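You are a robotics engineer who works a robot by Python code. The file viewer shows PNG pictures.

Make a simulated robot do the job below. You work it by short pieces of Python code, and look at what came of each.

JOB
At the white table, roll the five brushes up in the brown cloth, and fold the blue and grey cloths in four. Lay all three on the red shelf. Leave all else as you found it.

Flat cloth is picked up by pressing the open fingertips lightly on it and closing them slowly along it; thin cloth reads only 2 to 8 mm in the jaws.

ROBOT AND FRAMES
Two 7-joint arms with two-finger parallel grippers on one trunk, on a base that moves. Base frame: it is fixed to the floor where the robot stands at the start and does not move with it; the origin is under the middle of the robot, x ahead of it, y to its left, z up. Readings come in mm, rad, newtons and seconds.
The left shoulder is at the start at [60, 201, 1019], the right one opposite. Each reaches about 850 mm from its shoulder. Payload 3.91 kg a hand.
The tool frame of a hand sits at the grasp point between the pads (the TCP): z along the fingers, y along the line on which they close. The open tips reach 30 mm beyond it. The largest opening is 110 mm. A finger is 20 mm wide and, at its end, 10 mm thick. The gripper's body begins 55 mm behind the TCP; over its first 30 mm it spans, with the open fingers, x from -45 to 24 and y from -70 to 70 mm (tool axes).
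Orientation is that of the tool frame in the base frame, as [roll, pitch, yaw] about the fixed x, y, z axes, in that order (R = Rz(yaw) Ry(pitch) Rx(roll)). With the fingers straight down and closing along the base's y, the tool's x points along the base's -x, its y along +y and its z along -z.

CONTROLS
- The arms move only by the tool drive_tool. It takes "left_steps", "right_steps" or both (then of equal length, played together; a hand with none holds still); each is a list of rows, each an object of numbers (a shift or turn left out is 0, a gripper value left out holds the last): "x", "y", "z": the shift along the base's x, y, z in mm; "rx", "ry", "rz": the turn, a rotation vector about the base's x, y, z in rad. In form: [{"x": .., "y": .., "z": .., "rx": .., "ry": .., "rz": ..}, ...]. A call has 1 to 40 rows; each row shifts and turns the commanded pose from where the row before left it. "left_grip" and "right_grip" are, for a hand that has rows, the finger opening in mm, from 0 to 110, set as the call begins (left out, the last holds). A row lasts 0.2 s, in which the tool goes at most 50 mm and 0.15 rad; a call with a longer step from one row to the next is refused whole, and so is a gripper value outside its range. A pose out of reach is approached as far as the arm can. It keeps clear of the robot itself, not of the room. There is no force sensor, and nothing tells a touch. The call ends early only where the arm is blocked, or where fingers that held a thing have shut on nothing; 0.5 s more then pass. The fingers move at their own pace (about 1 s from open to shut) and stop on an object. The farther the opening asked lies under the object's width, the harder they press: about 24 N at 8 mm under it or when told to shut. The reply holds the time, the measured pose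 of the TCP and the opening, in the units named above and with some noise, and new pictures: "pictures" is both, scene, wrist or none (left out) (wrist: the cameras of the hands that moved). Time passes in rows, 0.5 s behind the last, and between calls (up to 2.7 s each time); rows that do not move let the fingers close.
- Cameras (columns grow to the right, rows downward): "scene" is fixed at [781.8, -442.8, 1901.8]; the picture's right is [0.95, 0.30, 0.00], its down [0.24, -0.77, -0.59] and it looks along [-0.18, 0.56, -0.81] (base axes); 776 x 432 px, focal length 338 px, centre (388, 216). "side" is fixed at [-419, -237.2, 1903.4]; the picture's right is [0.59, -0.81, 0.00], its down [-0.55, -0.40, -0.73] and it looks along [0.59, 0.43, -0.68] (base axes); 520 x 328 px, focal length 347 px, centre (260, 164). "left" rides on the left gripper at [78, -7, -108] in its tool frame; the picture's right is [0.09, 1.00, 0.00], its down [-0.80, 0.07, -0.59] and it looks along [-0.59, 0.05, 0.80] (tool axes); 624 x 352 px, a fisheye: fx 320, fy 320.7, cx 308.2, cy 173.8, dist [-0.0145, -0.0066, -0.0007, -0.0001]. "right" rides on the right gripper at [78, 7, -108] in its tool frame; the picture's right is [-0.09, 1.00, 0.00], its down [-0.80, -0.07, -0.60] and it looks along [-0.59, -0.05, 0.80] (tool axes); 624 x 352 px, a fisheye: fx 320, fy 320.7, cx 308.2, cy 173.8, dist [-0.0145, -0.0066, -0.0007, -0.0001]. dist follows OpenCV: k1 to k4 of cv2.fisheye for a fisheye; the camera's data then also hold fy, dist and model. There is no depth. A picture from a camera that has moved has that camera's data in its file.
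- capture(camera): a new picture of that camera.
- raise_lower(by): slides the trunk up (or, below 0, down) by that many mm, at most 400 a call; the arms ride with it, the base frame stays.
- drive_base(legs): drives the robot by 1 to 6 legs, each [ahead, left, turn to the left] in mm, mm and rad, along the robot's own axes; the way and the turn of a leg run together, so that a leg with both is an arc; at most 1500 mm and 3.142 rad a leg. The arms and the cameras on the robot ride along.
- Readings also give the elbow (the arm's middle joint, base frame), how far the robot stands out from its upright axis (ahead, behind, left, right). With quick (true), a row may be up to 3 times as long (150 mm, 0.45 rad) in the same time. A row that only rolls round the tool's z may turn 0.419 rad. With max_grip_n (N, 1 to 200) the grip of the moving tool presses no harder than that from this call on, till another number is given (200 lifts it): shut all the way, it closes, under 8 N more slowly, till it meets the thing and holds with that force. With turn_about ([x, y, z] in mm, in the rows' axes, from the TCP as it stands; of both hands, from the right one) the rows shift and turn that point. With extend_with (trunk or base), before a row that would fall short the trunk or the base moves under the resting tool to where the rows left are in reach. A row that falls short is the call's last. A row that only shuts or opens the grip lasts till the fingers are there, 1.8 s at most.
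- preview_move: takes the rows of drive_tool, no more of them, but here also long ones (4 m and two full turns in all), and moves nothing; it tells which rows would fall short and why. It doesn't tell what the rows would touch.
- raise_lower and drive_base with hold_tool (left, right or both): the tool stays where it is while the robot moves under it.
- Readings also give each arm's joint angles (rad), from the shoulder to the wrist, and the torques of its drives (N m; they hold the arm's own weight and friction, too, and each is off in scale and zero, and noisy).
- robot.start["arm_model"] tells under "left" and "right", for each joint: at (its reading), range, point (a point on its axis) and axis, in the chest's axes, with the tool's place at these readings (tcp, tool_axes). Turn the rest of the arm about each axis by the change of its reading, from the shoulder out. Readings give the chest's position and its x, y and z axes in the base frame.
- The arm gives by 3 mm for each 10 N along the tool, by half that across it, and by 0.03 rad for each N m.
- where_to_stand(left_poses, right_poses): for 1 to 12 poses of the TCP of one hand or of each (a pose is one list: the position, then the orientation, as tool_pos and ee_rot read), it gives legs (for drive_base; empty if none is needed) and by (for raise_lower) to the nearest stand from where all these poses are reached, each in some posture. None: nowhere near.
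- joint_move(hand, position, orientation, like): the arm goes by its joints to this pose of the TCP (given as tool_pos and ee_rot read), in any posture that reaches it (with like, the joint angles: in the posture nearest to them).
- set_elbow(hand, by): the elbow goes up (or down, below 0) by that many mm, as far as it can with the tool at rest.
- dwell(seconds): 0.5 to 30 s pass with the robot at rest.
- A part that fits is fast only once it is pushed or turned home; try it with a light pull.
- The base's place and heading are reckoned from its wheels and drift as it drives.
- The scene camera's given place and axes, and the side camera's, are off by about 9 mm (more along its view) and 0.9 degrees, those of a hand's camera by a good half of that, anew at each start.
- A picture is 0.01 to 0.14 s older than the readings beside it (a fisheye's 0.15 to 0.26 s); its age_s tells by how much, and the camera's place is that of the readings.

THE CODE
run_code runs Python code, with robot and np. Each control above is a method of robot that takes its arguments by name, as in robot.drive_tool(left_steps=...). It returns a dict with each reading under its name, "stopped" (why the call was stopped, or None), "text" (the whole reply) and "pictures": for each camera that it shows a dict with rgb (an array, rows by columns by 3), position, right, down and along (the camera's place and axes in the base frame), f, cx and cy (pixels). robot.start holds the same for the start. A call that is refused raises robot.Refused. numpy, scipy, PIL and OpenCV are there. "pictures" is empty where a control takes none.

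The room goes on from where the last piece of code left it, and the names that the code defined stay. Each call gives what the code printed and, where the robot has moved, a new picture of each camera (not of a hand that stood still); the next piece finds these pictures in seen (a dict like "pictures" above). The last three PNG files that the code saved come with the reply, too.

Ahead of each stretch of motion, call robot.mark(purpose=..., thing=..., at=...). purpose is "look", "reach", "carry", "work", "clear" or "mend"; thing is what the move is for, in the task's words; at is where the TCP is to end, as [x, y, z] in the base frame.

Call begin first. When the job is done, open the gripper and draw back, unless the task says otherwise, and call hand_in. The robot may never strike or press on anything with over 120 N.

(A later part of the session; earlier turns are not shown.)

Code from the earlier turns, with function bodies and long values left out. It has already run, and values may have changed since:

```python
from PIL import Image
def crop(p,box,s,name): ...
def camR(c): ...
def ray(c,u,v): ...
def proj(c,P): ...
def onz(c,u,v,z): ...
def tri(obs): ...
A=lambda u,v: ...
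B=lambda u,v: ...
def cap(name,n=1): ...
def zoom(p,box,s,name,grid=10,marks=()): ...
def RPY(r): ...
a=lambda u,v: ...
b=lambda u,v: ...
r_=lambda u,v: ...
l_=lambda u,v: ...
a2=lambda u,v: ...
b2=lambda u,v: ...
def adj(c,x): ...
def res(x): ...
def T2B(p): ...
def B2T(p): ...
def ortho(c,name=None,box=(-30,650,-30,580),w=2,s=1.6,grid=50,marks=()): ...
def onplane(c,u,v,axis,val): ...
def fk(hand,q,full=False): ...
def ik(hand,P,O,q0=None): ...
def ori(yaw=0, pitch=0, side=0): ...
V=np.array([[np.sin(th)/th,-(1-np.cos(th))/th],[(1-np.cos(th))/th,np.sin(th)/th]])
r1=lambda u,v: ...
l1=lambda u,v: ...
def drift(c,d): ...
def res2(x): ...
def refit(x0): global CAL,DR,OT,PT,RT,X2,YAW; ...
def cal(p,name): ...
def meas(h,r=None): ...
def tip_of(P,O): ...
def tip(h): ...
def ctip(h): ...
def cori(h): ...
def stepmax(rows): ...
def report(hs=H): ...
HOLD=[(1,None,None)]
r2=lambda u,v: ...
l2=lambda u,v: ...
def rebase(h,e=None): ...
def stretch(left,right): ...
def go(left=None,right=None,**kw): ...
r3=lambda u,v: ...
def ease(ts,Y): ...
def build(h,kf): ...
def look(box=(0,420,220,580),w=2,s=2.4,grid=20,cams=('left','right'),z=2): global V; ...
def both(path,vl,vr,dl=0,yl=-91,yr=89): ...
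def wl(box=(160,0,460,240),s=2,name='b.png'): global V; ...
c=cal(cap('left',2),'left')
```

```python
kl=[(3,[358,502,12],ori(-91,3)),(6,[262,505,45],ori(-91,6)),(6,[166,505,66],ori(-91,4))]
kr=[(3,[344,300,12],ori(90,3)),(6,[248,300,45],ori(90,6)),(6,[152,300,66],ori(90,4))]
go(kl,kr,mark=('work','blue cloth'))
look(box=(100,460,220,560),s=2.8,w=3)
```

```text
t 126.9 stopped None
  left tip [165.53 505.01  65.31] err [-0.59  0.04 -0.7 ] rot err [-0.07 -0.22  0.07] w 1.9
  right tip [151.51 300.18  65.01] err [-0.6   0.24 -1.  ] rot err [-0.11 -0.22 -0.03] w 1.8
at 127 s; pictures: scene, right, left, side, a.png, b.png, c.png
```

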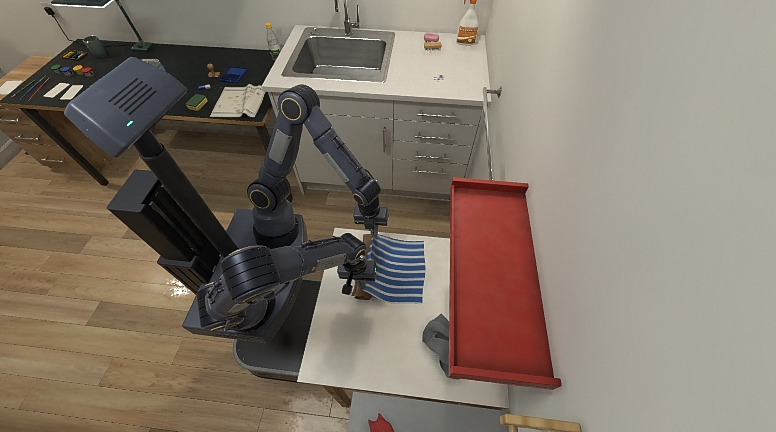

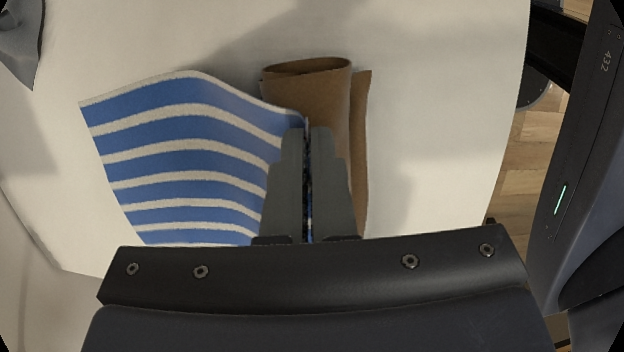

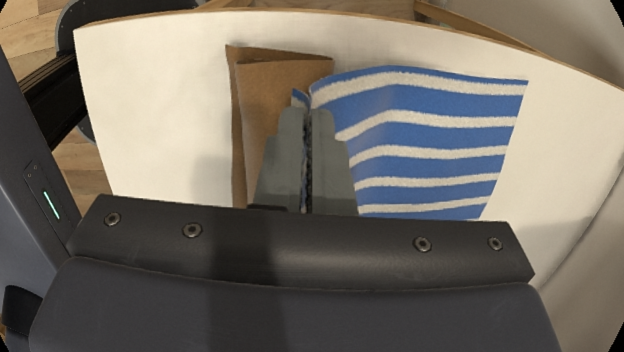

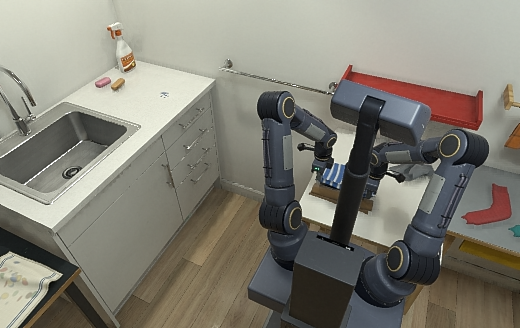

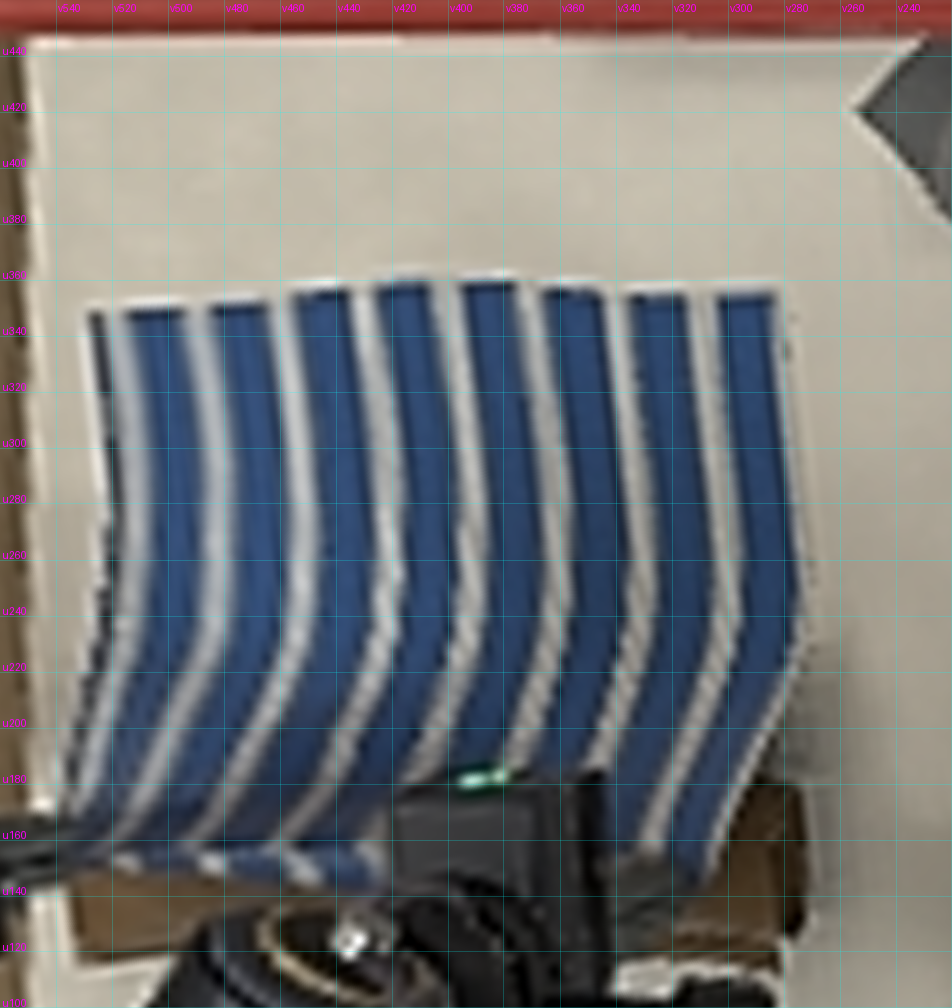

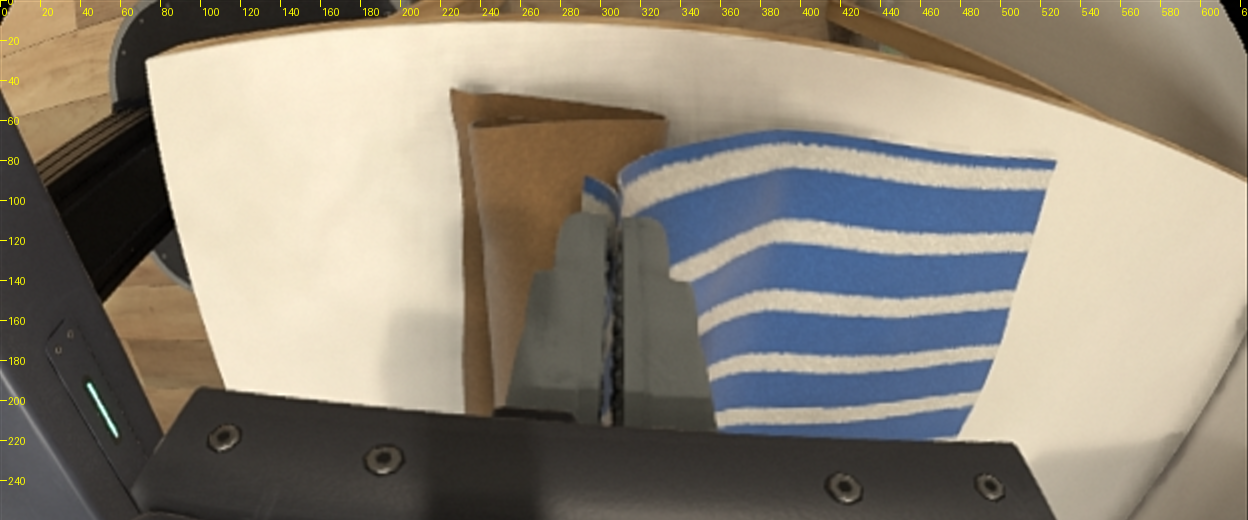

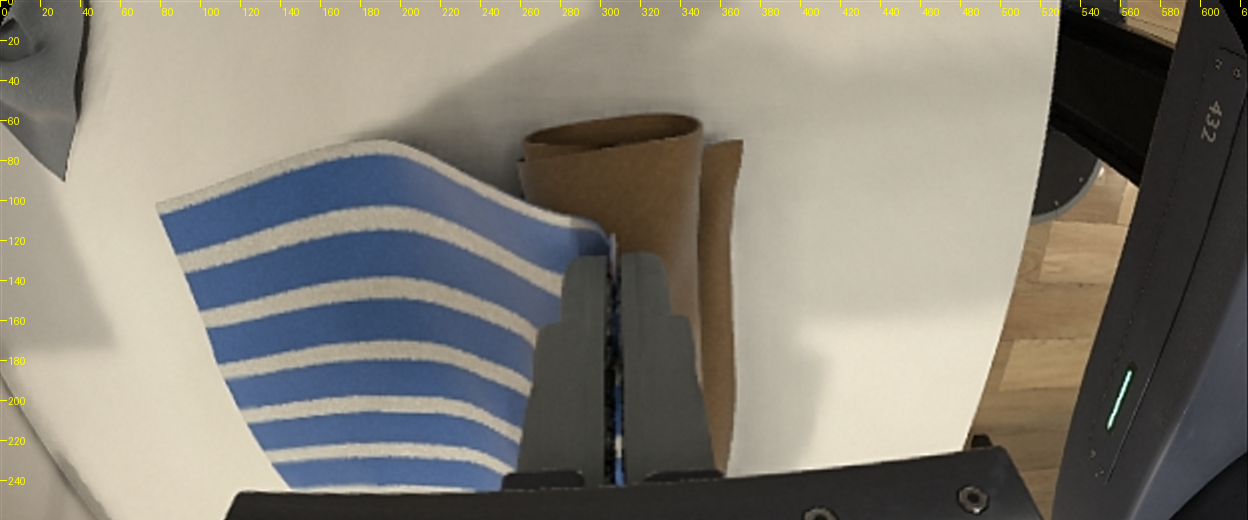

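```python
kl=[(3,[192,506,80],ori(-91,0)),(4,[238,506,80],ori(-90,-8)),(4,[284,507,52],ori(-90,-15)),(4,[312,507,13],ori(-89,-18))]
kr=[(3,[186,300,86],ori(90,0)),(4,[242,300,90],ori(90,-8)),(4,[298,301,58],ori(90,-15)),(4,[331,301,13],ori(90,-18))]
go(kl,kr,preview=True)
go(kl,kr,mark=('work','blue cloth'))
look(box=(180,420,220,560),s=2.8,w=3)
```

```text
{'left': (np.float64(16.2), np.float64(0.038)), 'right': (np.float64(18.7), np.float64(0.037))} 15
every row is in reach
t 130.4 stopped None
  left tip [312.1  507.15  12.86] err [ 0.    0.17 -0.1 ] rot err [-0.02 -0.2   0.07] w 1.9
  right tip [331.5  300.77  12.46] err [ 0.4  -0.28 -0.5 ] rot err [ 0.11 -0.2   0.03] w 1.8
at 130 s; pictures: scene, right, left, side, a.png, b.png, c.png
```

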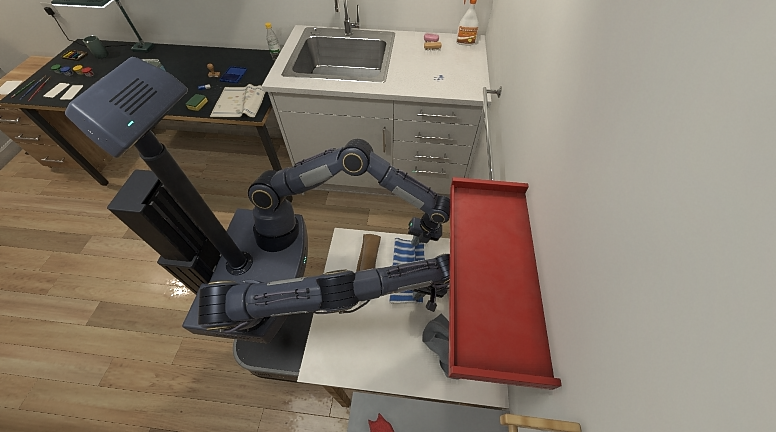

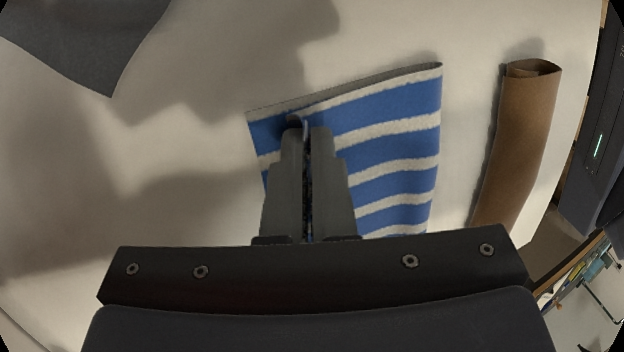

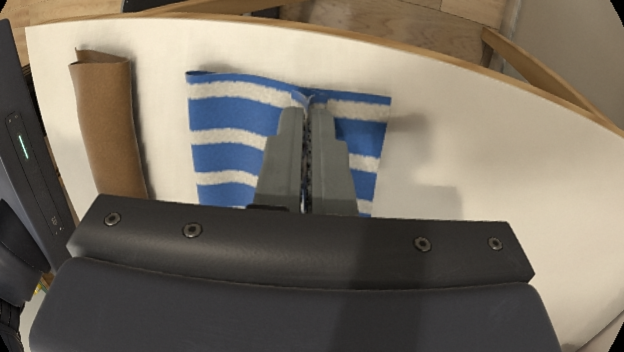

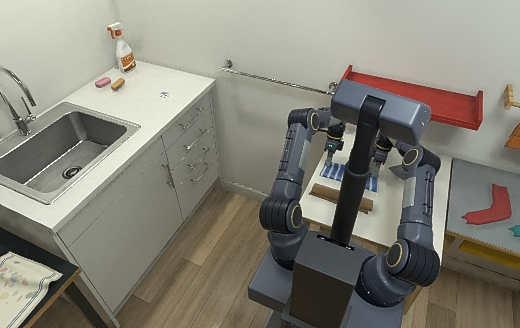

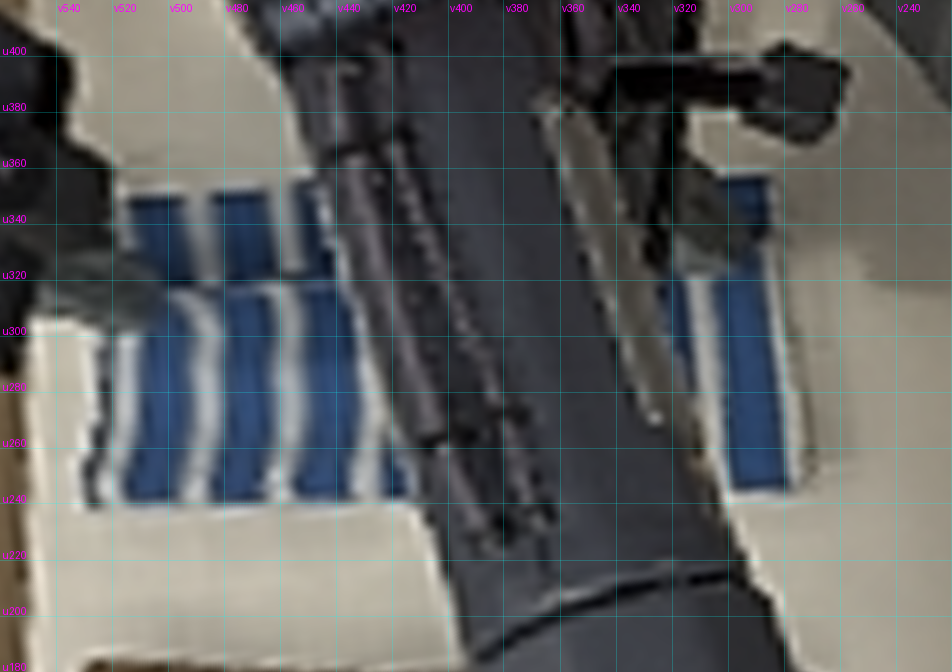

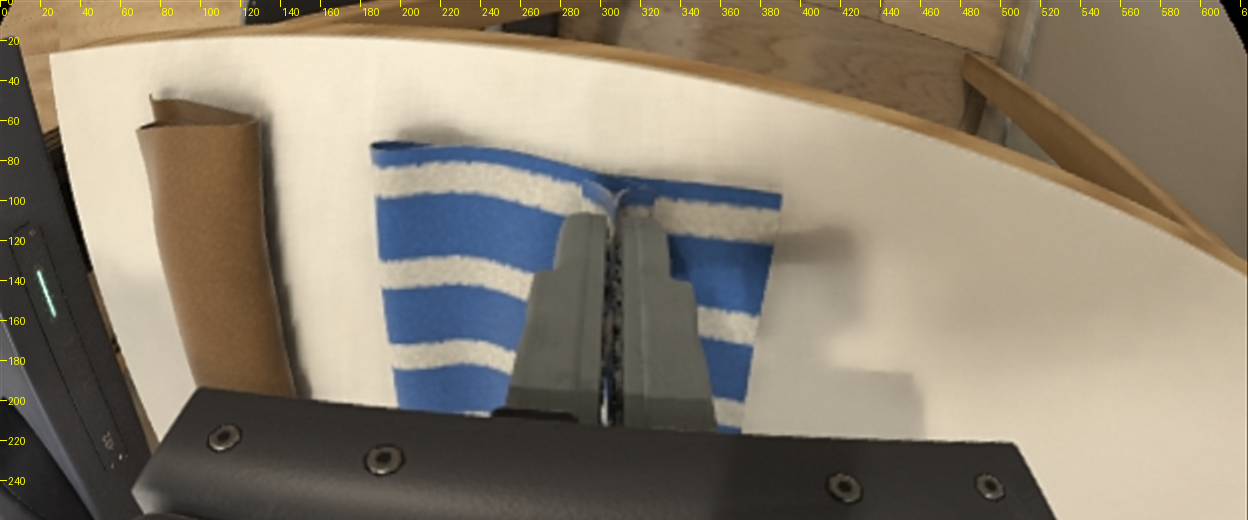

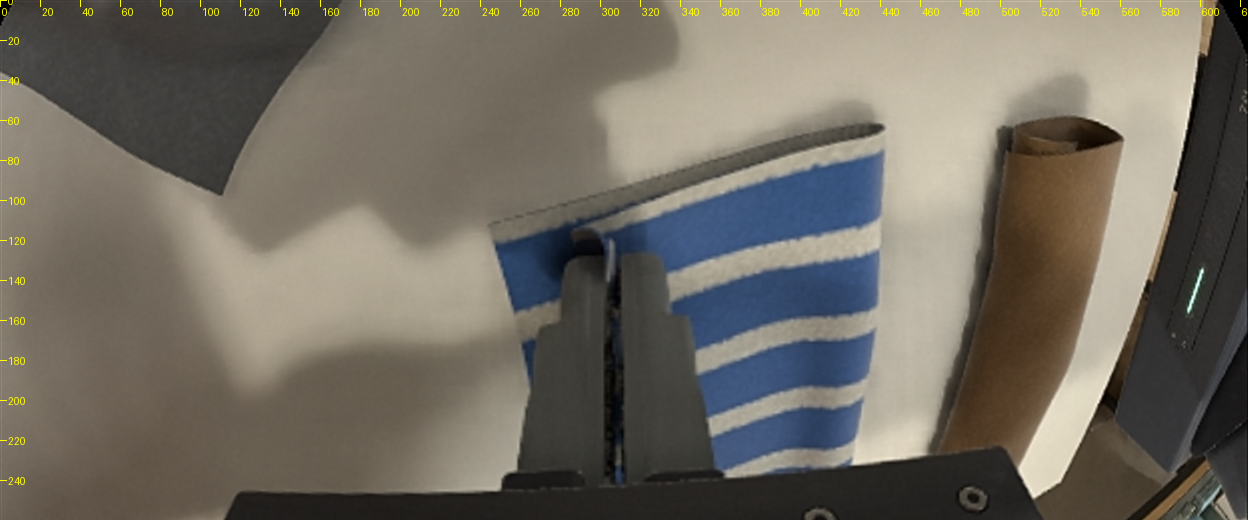

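```python
go([(1,None,None),(5,[338,507,10],ori(-89,-2))],[(1,None,None),(5,[355,301,10],ori(90,-2))],lg=44,rg=44,mark=('clear','blue cloth'))
wl(box=(160,20,460,240))
```

```text
t 132.8 stopped None
  left tip [337.83 507.37   9.34] err [-0.18  0.45 -0.65] rot err [-0.15 -0.02  0.02] w 43.8
  right tip [355.01 301.48   8.95] err [ 0.06  0.42 -1.05] rot err [0.11 0.1  0.03] w 43.9
at 133 s; pictures: scene, right, left, side, b.png
```

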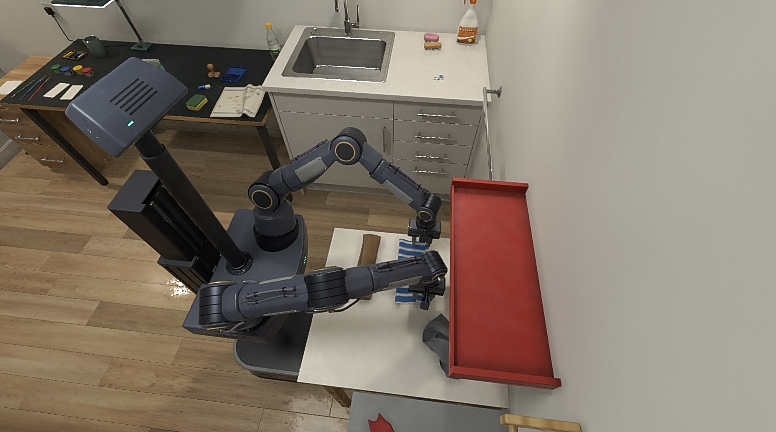

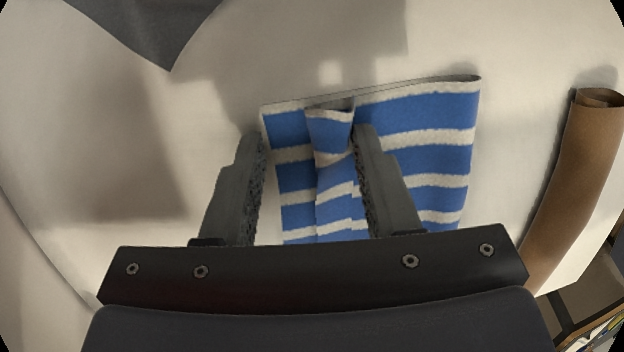

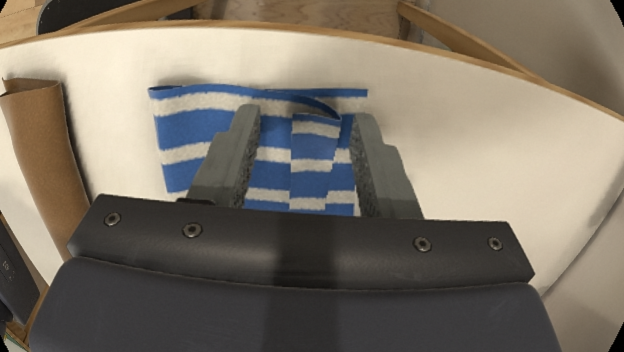

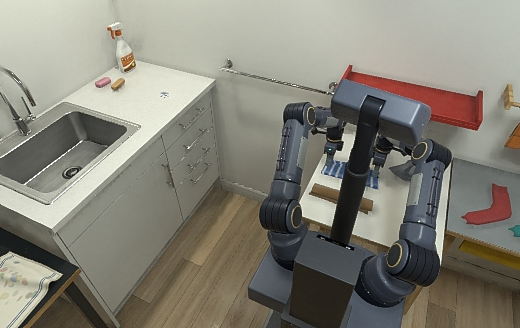

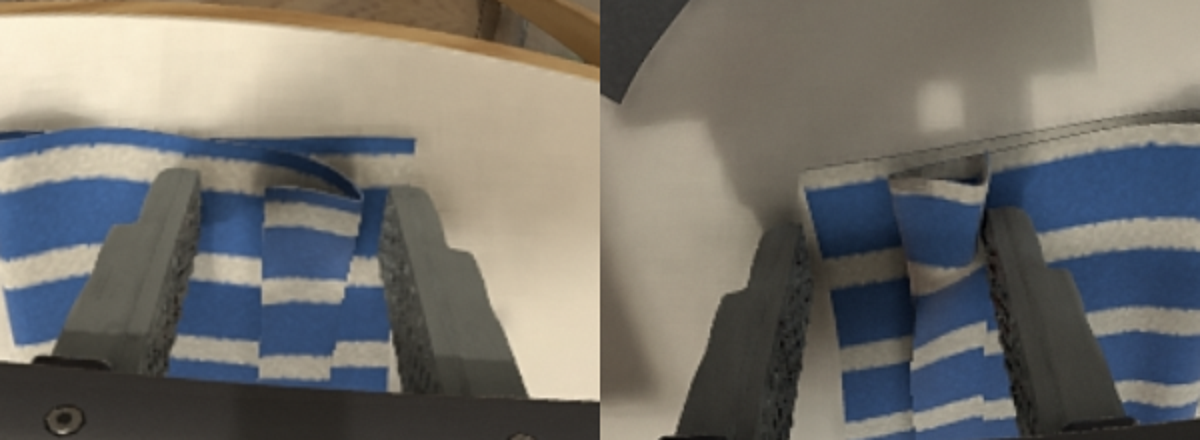

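```python
def ortho2(boxL,boxR,w=4,s=5,name='b.png',grid=10):
    a_=ortho(V['left'],None,box=boxL,w=w,s=s,grid=grid); b_=ortho(V['right'],None,box=boxR,w=w,s=s,grid=grid)
    Image.fromarray(np.hstack([np.array(a_),np.array(b_)])).save(name)
ortho2((240,410,430,545),(240,410,260,375),w=4,s=5)
ortho(V['scene'],'a.png',box=(180,420,220,560),w=3,s=3,grid=20)
im=np.hstack([V['left']['rgb'][60:220,230:390],V['right']['rgb'][60:220,230:390]]); Image.fromarray(im).resize((1280,640),Image.BICUBIC).save('c.png')
```

```text
at 133 s; pictures: b.png, a.png, c.png
```

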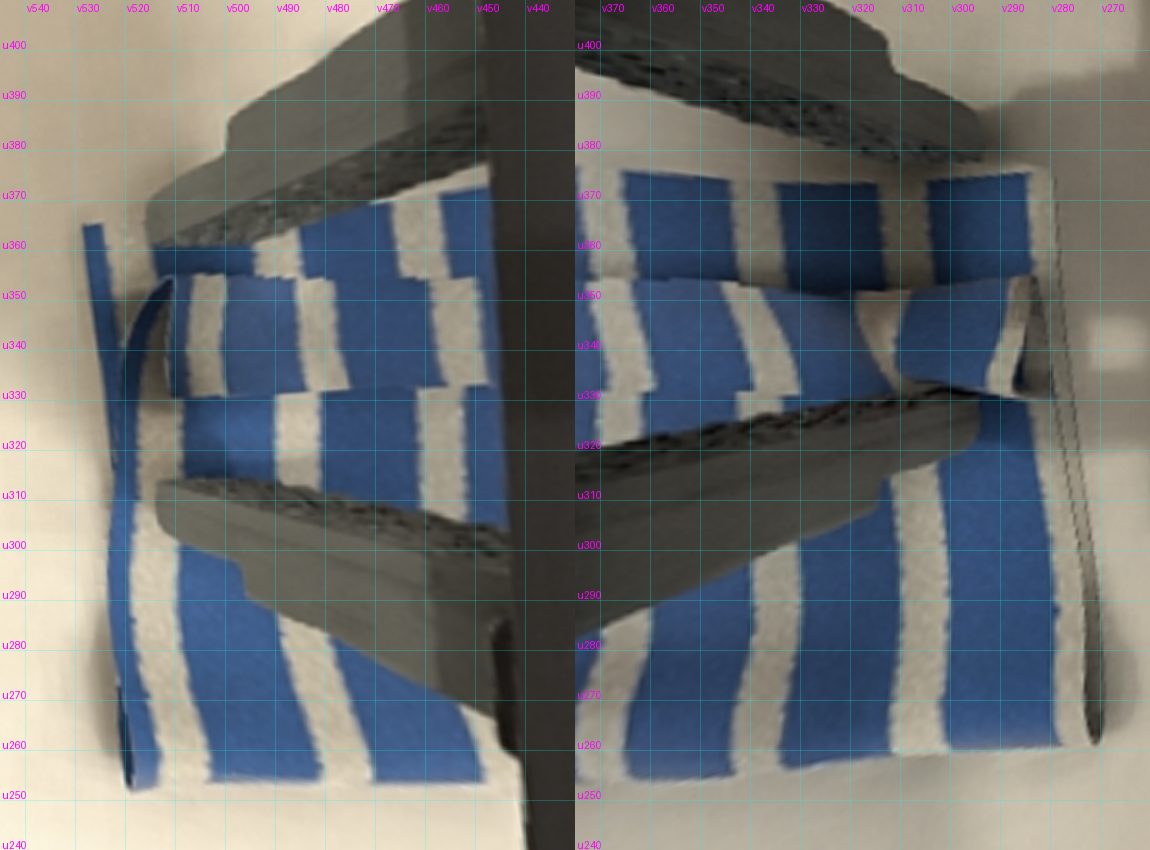

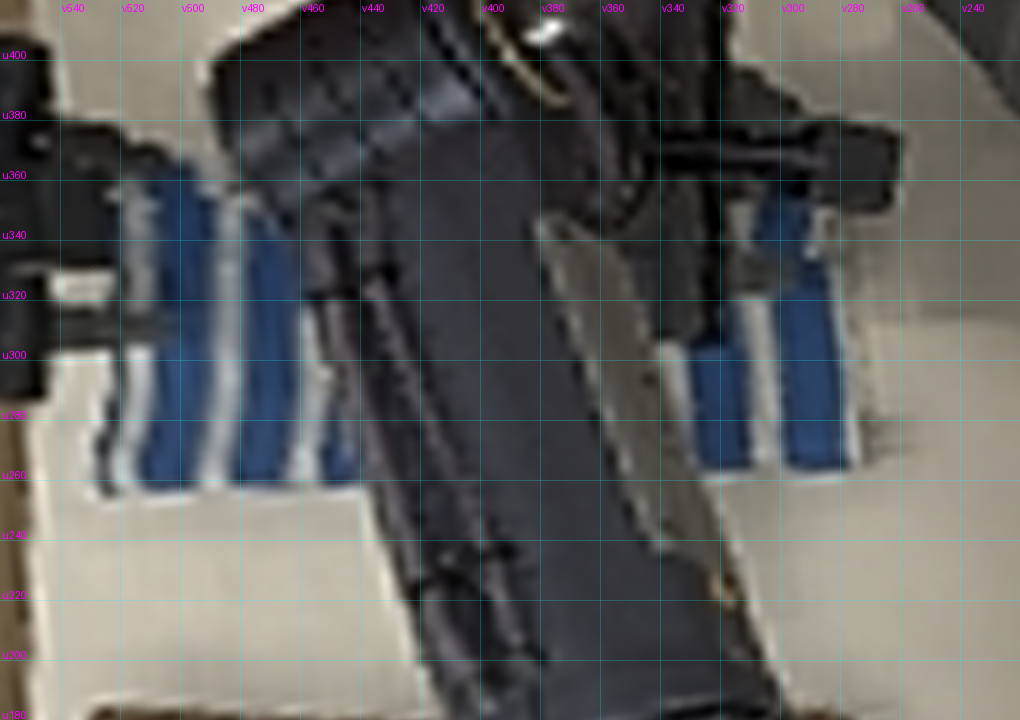

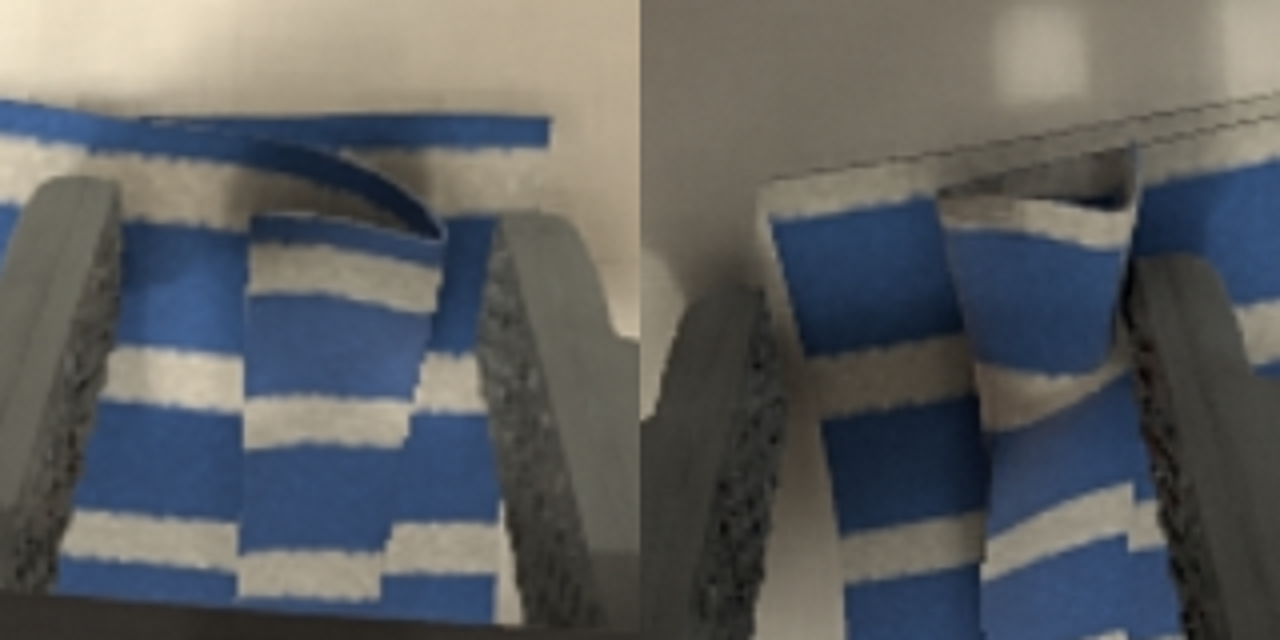

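```python
pl=[(2,347,8.6,5),(2,354,8.6,5),(2,361,13,5),(2,370,17,5),(2,382,15,5),(3,398,9,5)]
pr=[(2,349,9.0,5),(2,355,9.0,5),(2,362,13,5),(2,371,17,5),(2,383,15,5),(3,399,9.4,5)]
kl=[(n,[u,505,w],ori(-89,p)) for n,u,w,p in pl]; kr=[(n,[u,303,w],ori(90,p)) for n,u,w,p in pr]
go(kl,kr,preview=True)
go(kl,kr,mark=('work','blue cloth'))
wl(box=(160,20,460,240),name='c.png'); ortho2((240,430,430,545),(240,430,260,375),w=4,s=5)
```

```text
{'left': (np.float64(7.0), np.float64(0.061)), 'right': (np.float64(7.0), np.float64(0.061))} 13
every row is in reach
t 136.2 stopped None
  left tip [397.64 505.53   8.24] err [-0.31  0.54 -0.76] rot err [-0.03  0.09  0.03] w 43.8
  right tip [398.83 303.01   8.64] err [-0.12 -0.08 -0.76] rot err [0.17 0.1  0.03] w 43.9
at 136 s; pictures: scene, right, left, side, c.png, b.png
```

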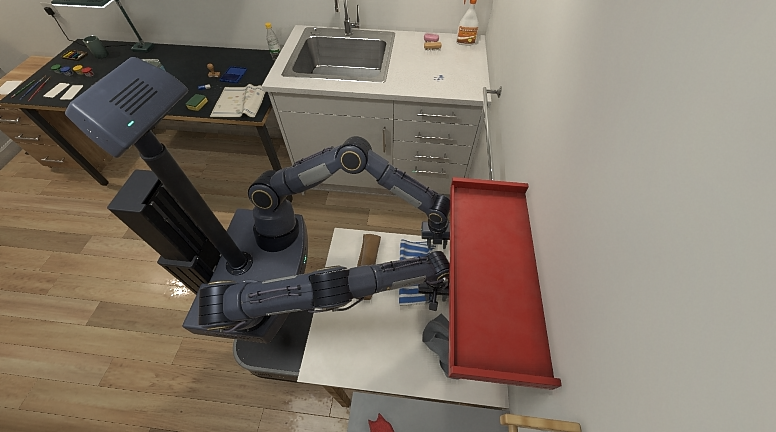

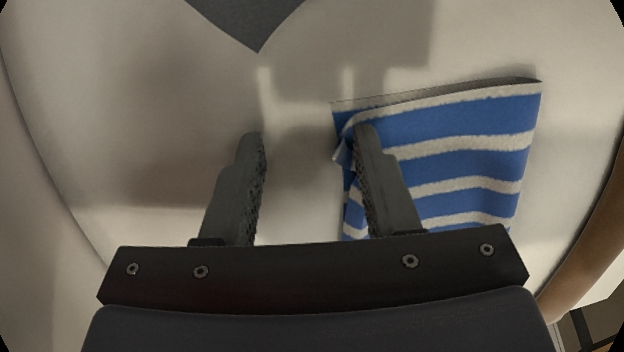

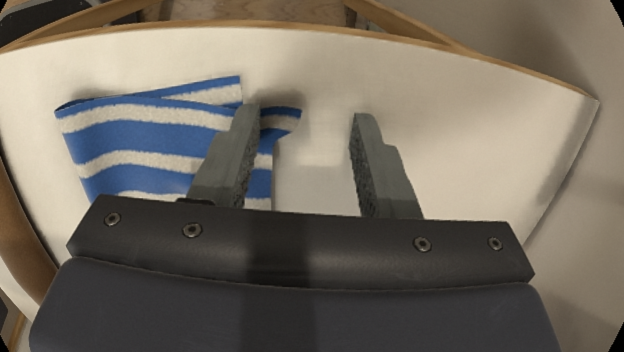

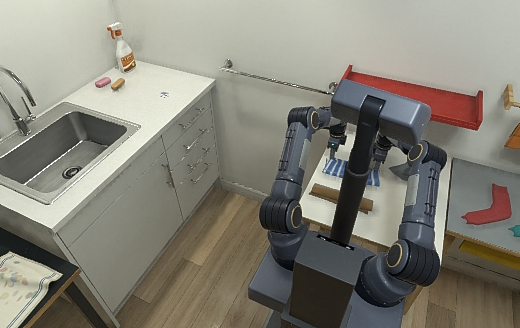

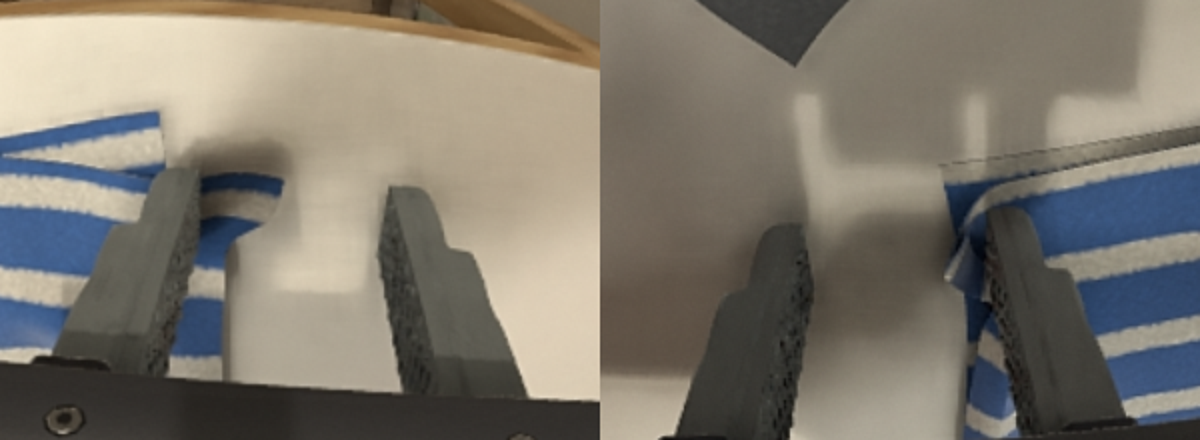

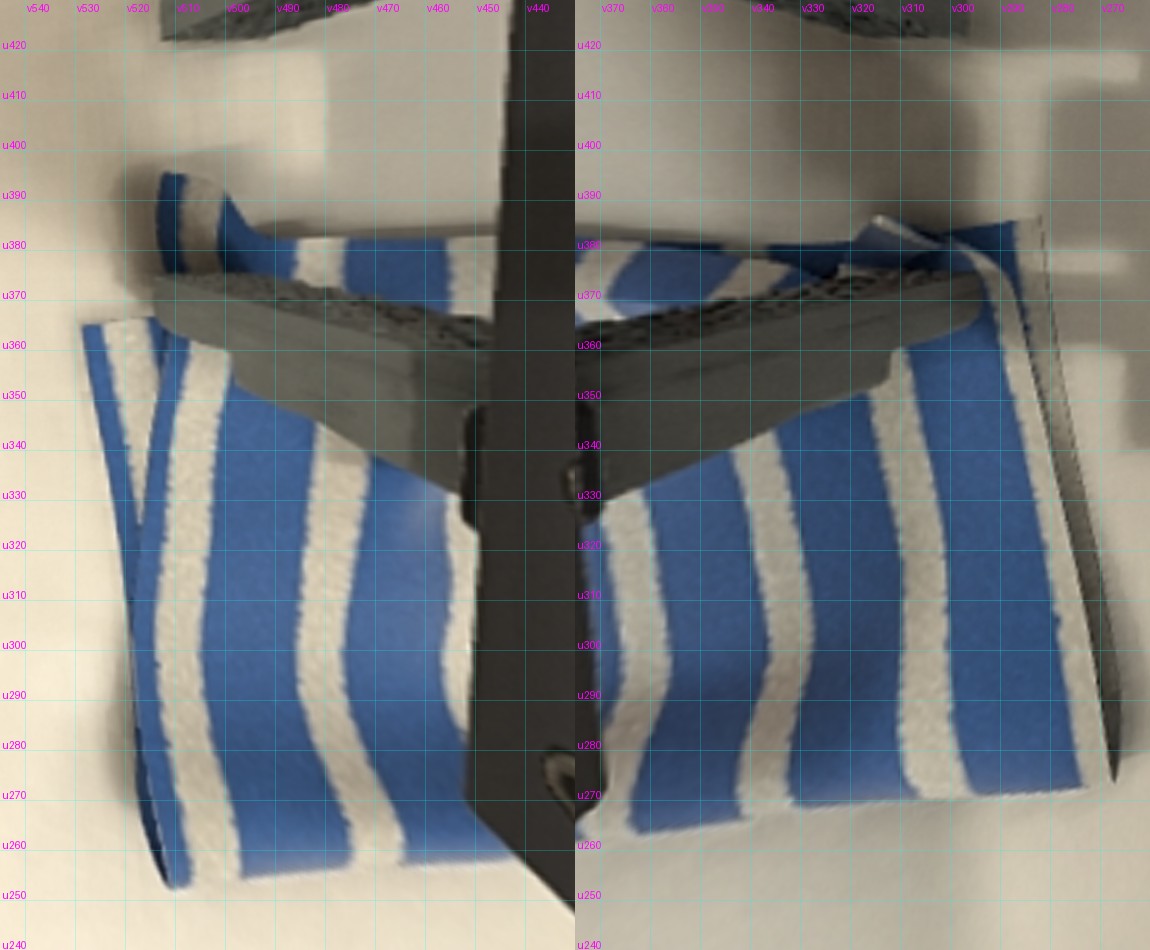

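```python
kl=[(3,[388,506,30],ori(-89,8)),(4,[345,520,60],ori(-89,6)),(4,[320,545,80],ori(-89,0,-12))]
kr=[(3,[390,302,30],ori(90,8)),(4,[345,285,60],ori(90,6)),(4,[320,255,80],ori(90,0,12))]
go(kl,kr,mark=('clear','blue cloth'))
look(box=(200,440,220,560),s=3.4,w=4)
```

```text
t 138.9 stopped None
  left tip [319.38 545.6   79.62] err [-0.62  0.76 -0.42] rot err [-0.32 -0.01 -0.05] w 43.8
  right tip [319.22 255.09  80.09] err [-0.77  0.04  0.08] rot err [0.09 0.02 0.03] w 43.9
at 139 s; pictures: scene, right, left, side, a.png, b.png, c.png
```

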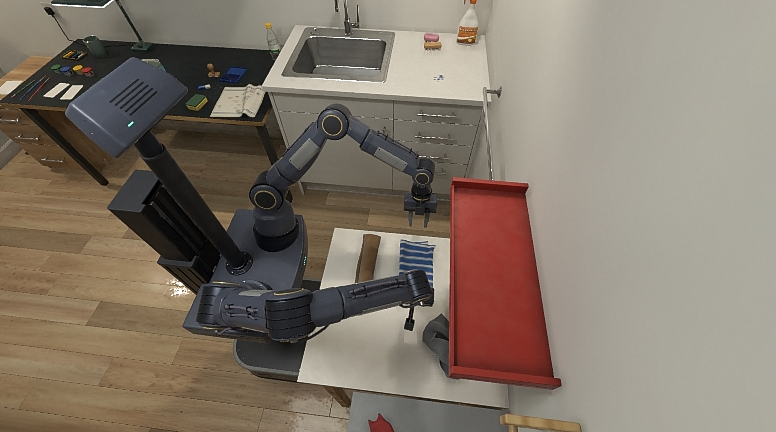

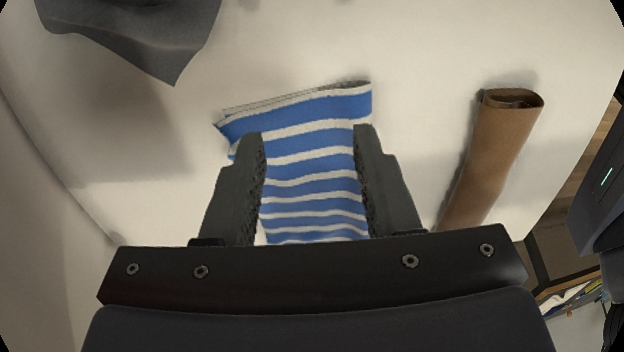

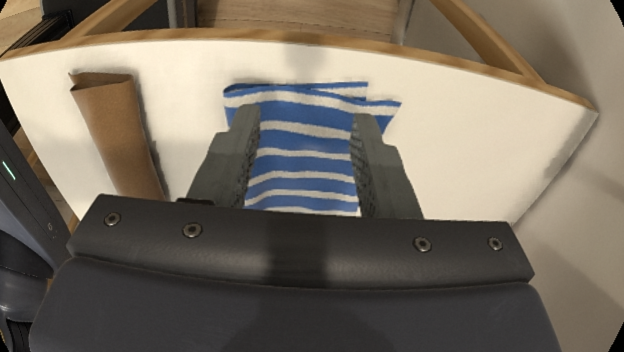

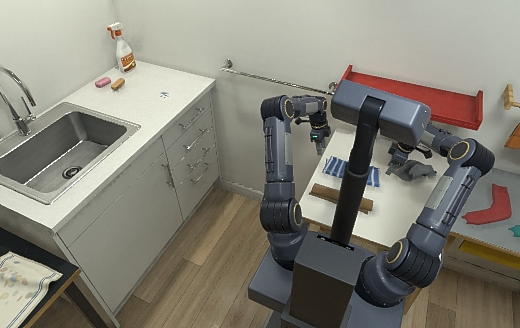

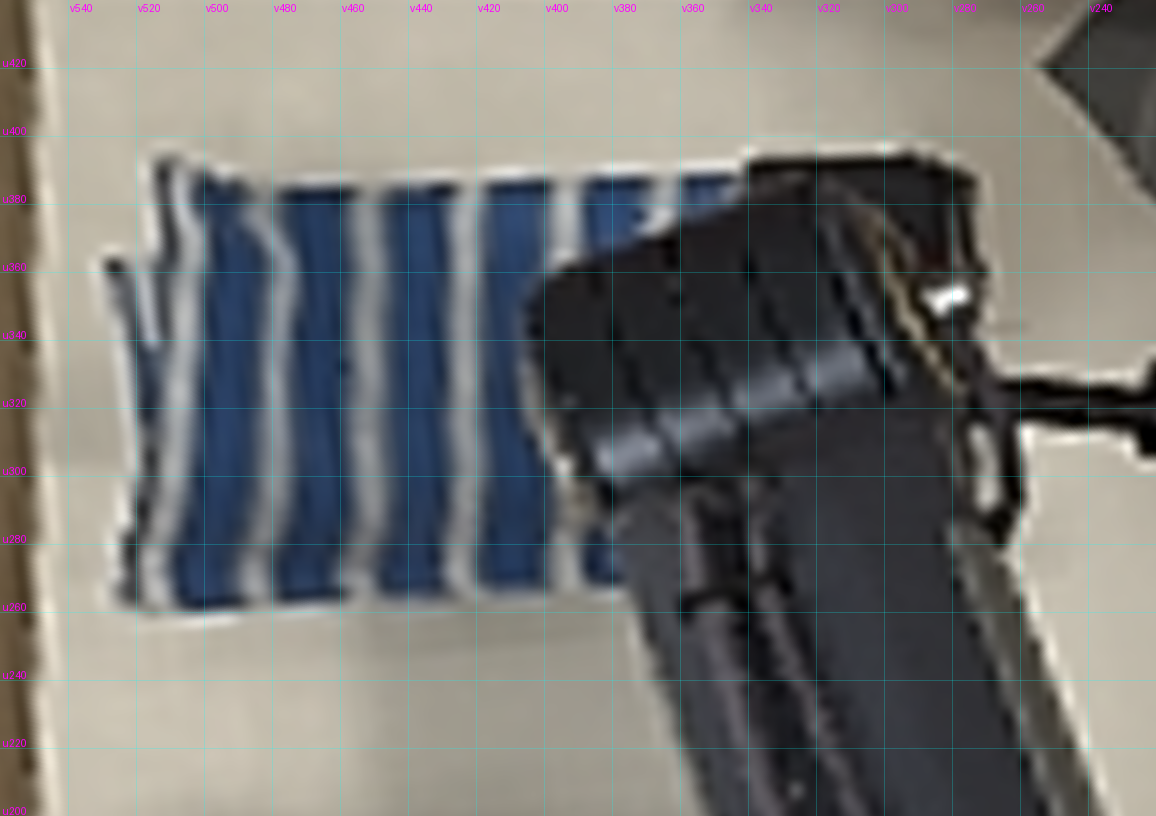

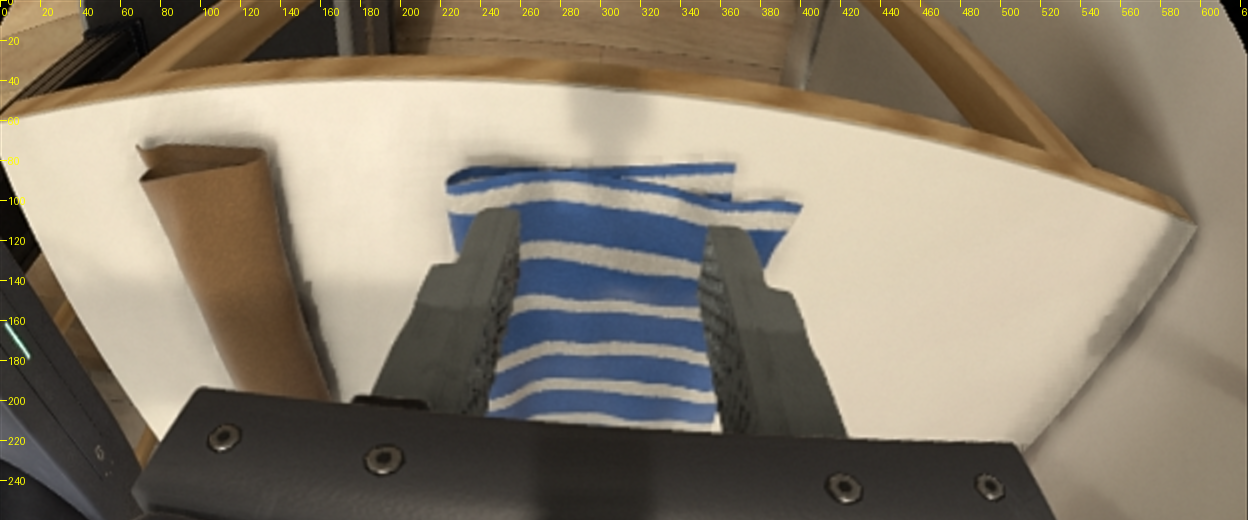

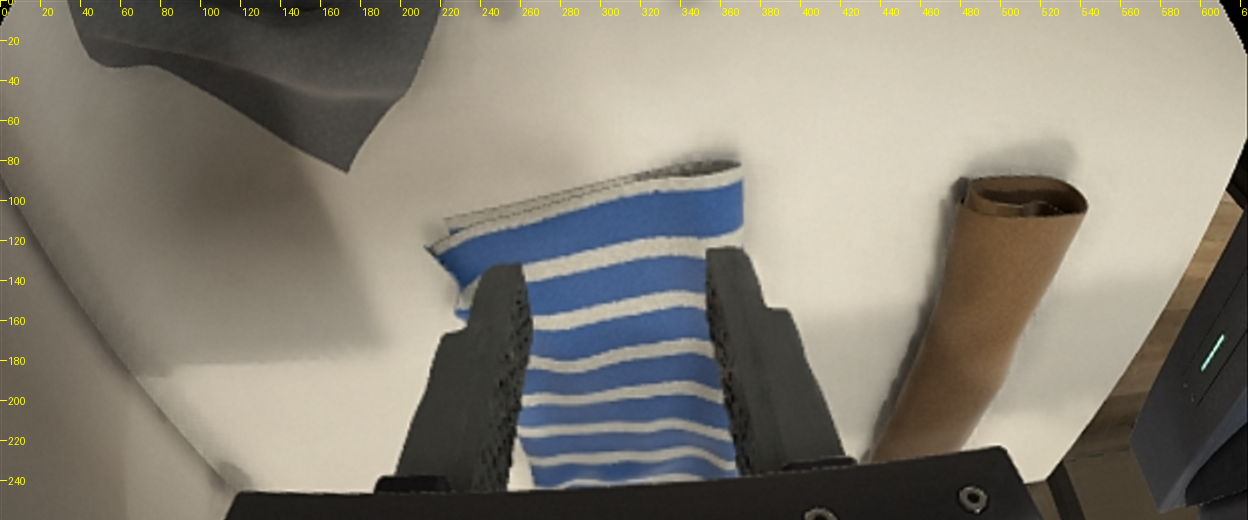

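```python
ortho2((240,420,420,545),(240,420,260,385),w=4,s=4.6)
zoom(V['left'],(320,70,420,170),10,'c.png',10); zoom(V['right'],(190,90,290,190),10,'a.png',10)
print(onplane(V['left'],401,102.5,2,4),onplane(V['left'],367,81.5,2,3),onplane(V['right'],212,124,2,5),onplane(V['right'],221,109,2,3))
```

```text
[392.15 515.59   4.  ] [362.58 529.01   3.  ] [395.82 293.88   5.  ] [385.48 281.96   3.  ]
at 139 s; pictures: b.png, c.png, a.png
```

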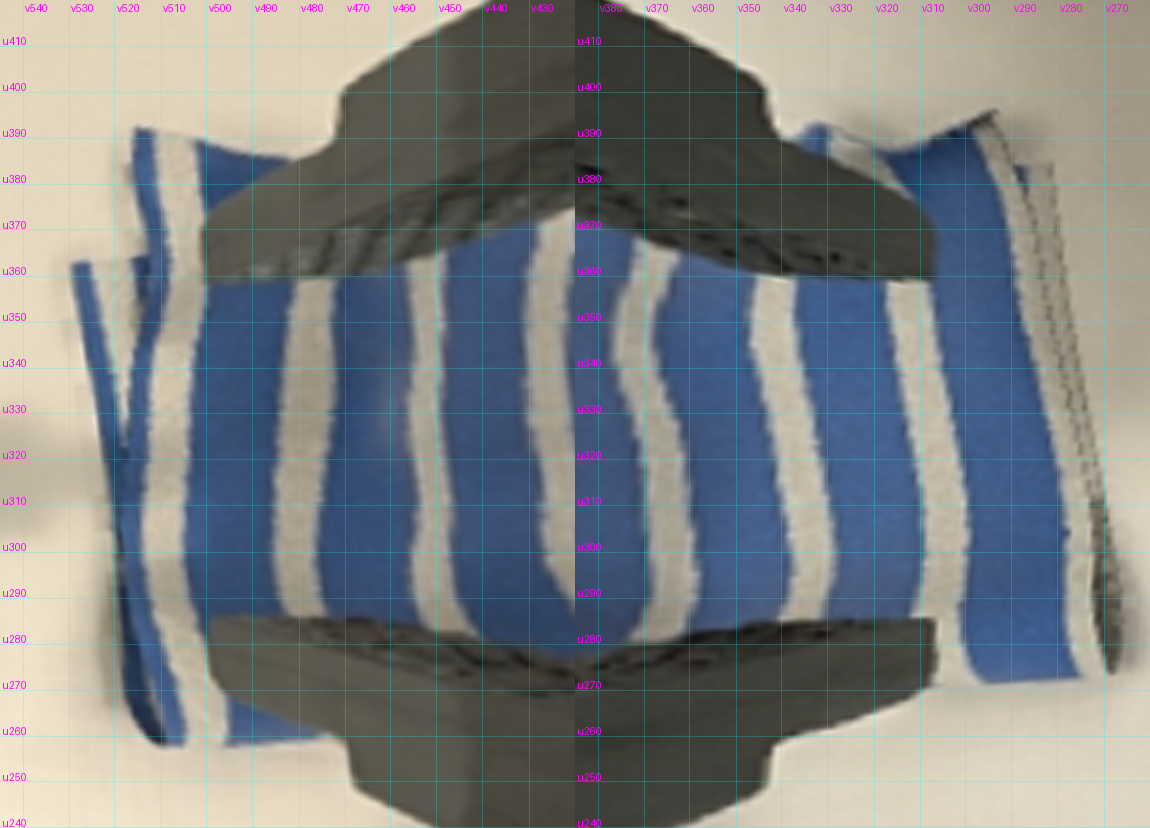

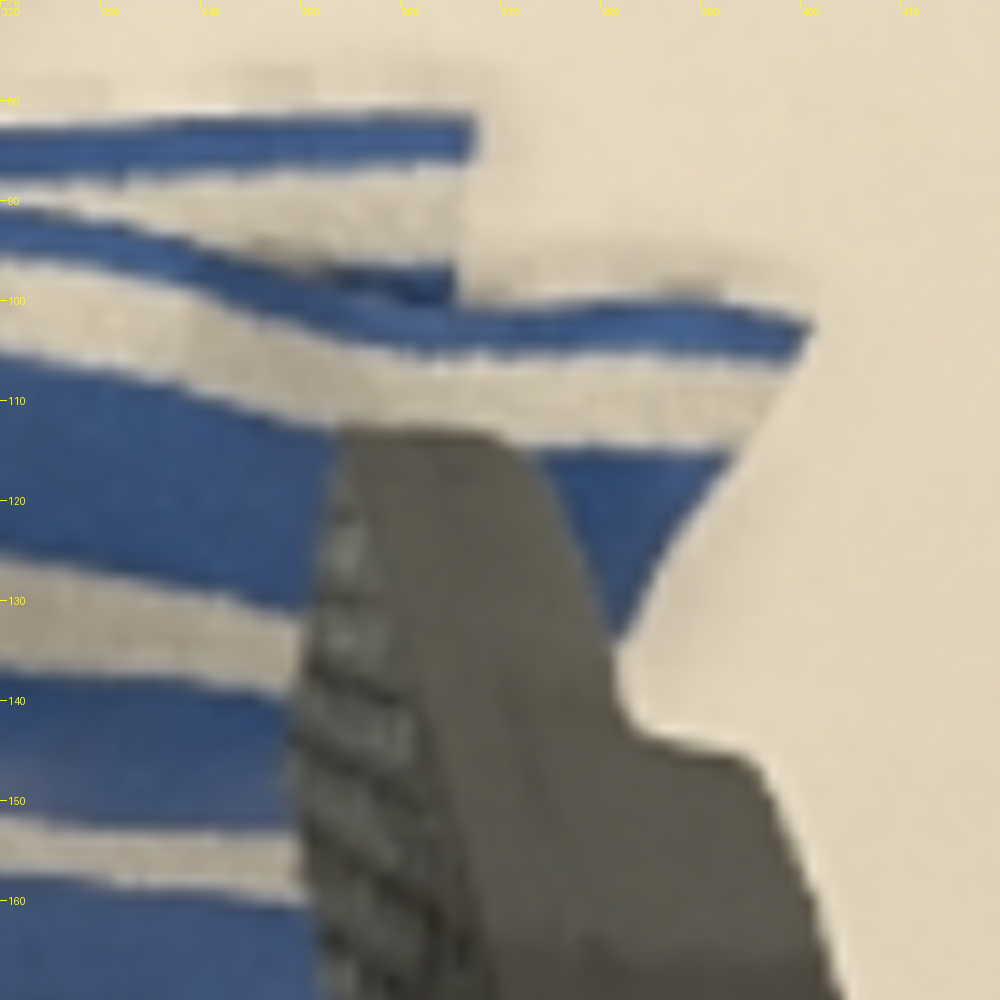

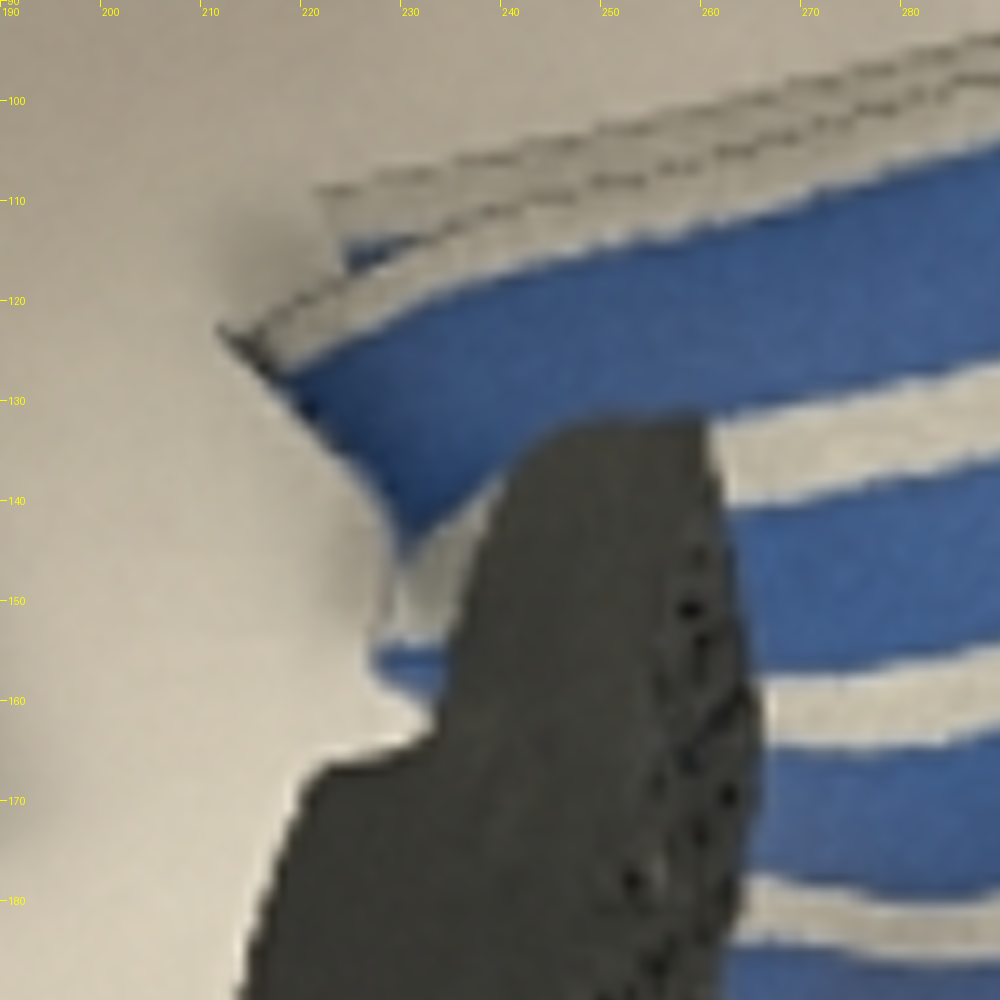

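```python
kl=[(11,[372,494,28],ori(-4,4)),(4,[382,491,0.6],ori(0))]
kr=[(11,[326,268,52],ori(9,0)),(4,[328,274,36],ori(6))]
go(kl,kr,preview=True)
go(kl,kr,lg=32,rg=40,mark=('reach','blue cloth corner','left'))
wl(box=(160,0,460,240),name='c.png'); ortho2((260,420,430,555),(260,420,220,345),w=4,s=4.6)
```

```text
{'left': (np.float64(10.0), np.float64(0.142)), 'right': (np.float64(5.7), np.float64(0.137))} 19
every row is in reach
t 143.2 stopped None
  left tip [381.14 491.36   3.73] err [-0.74  0.47  3.13] rot err [-0.21  0.23  0.07] w 32.2
  right tip [327.29 272.85  36.43] err [-0.71 -1.1   0.43] rot err [-0.09 -0.01  0.26] w 40.0
at 143 s; pictures: scene, right, left, side, c.png, b.png
```

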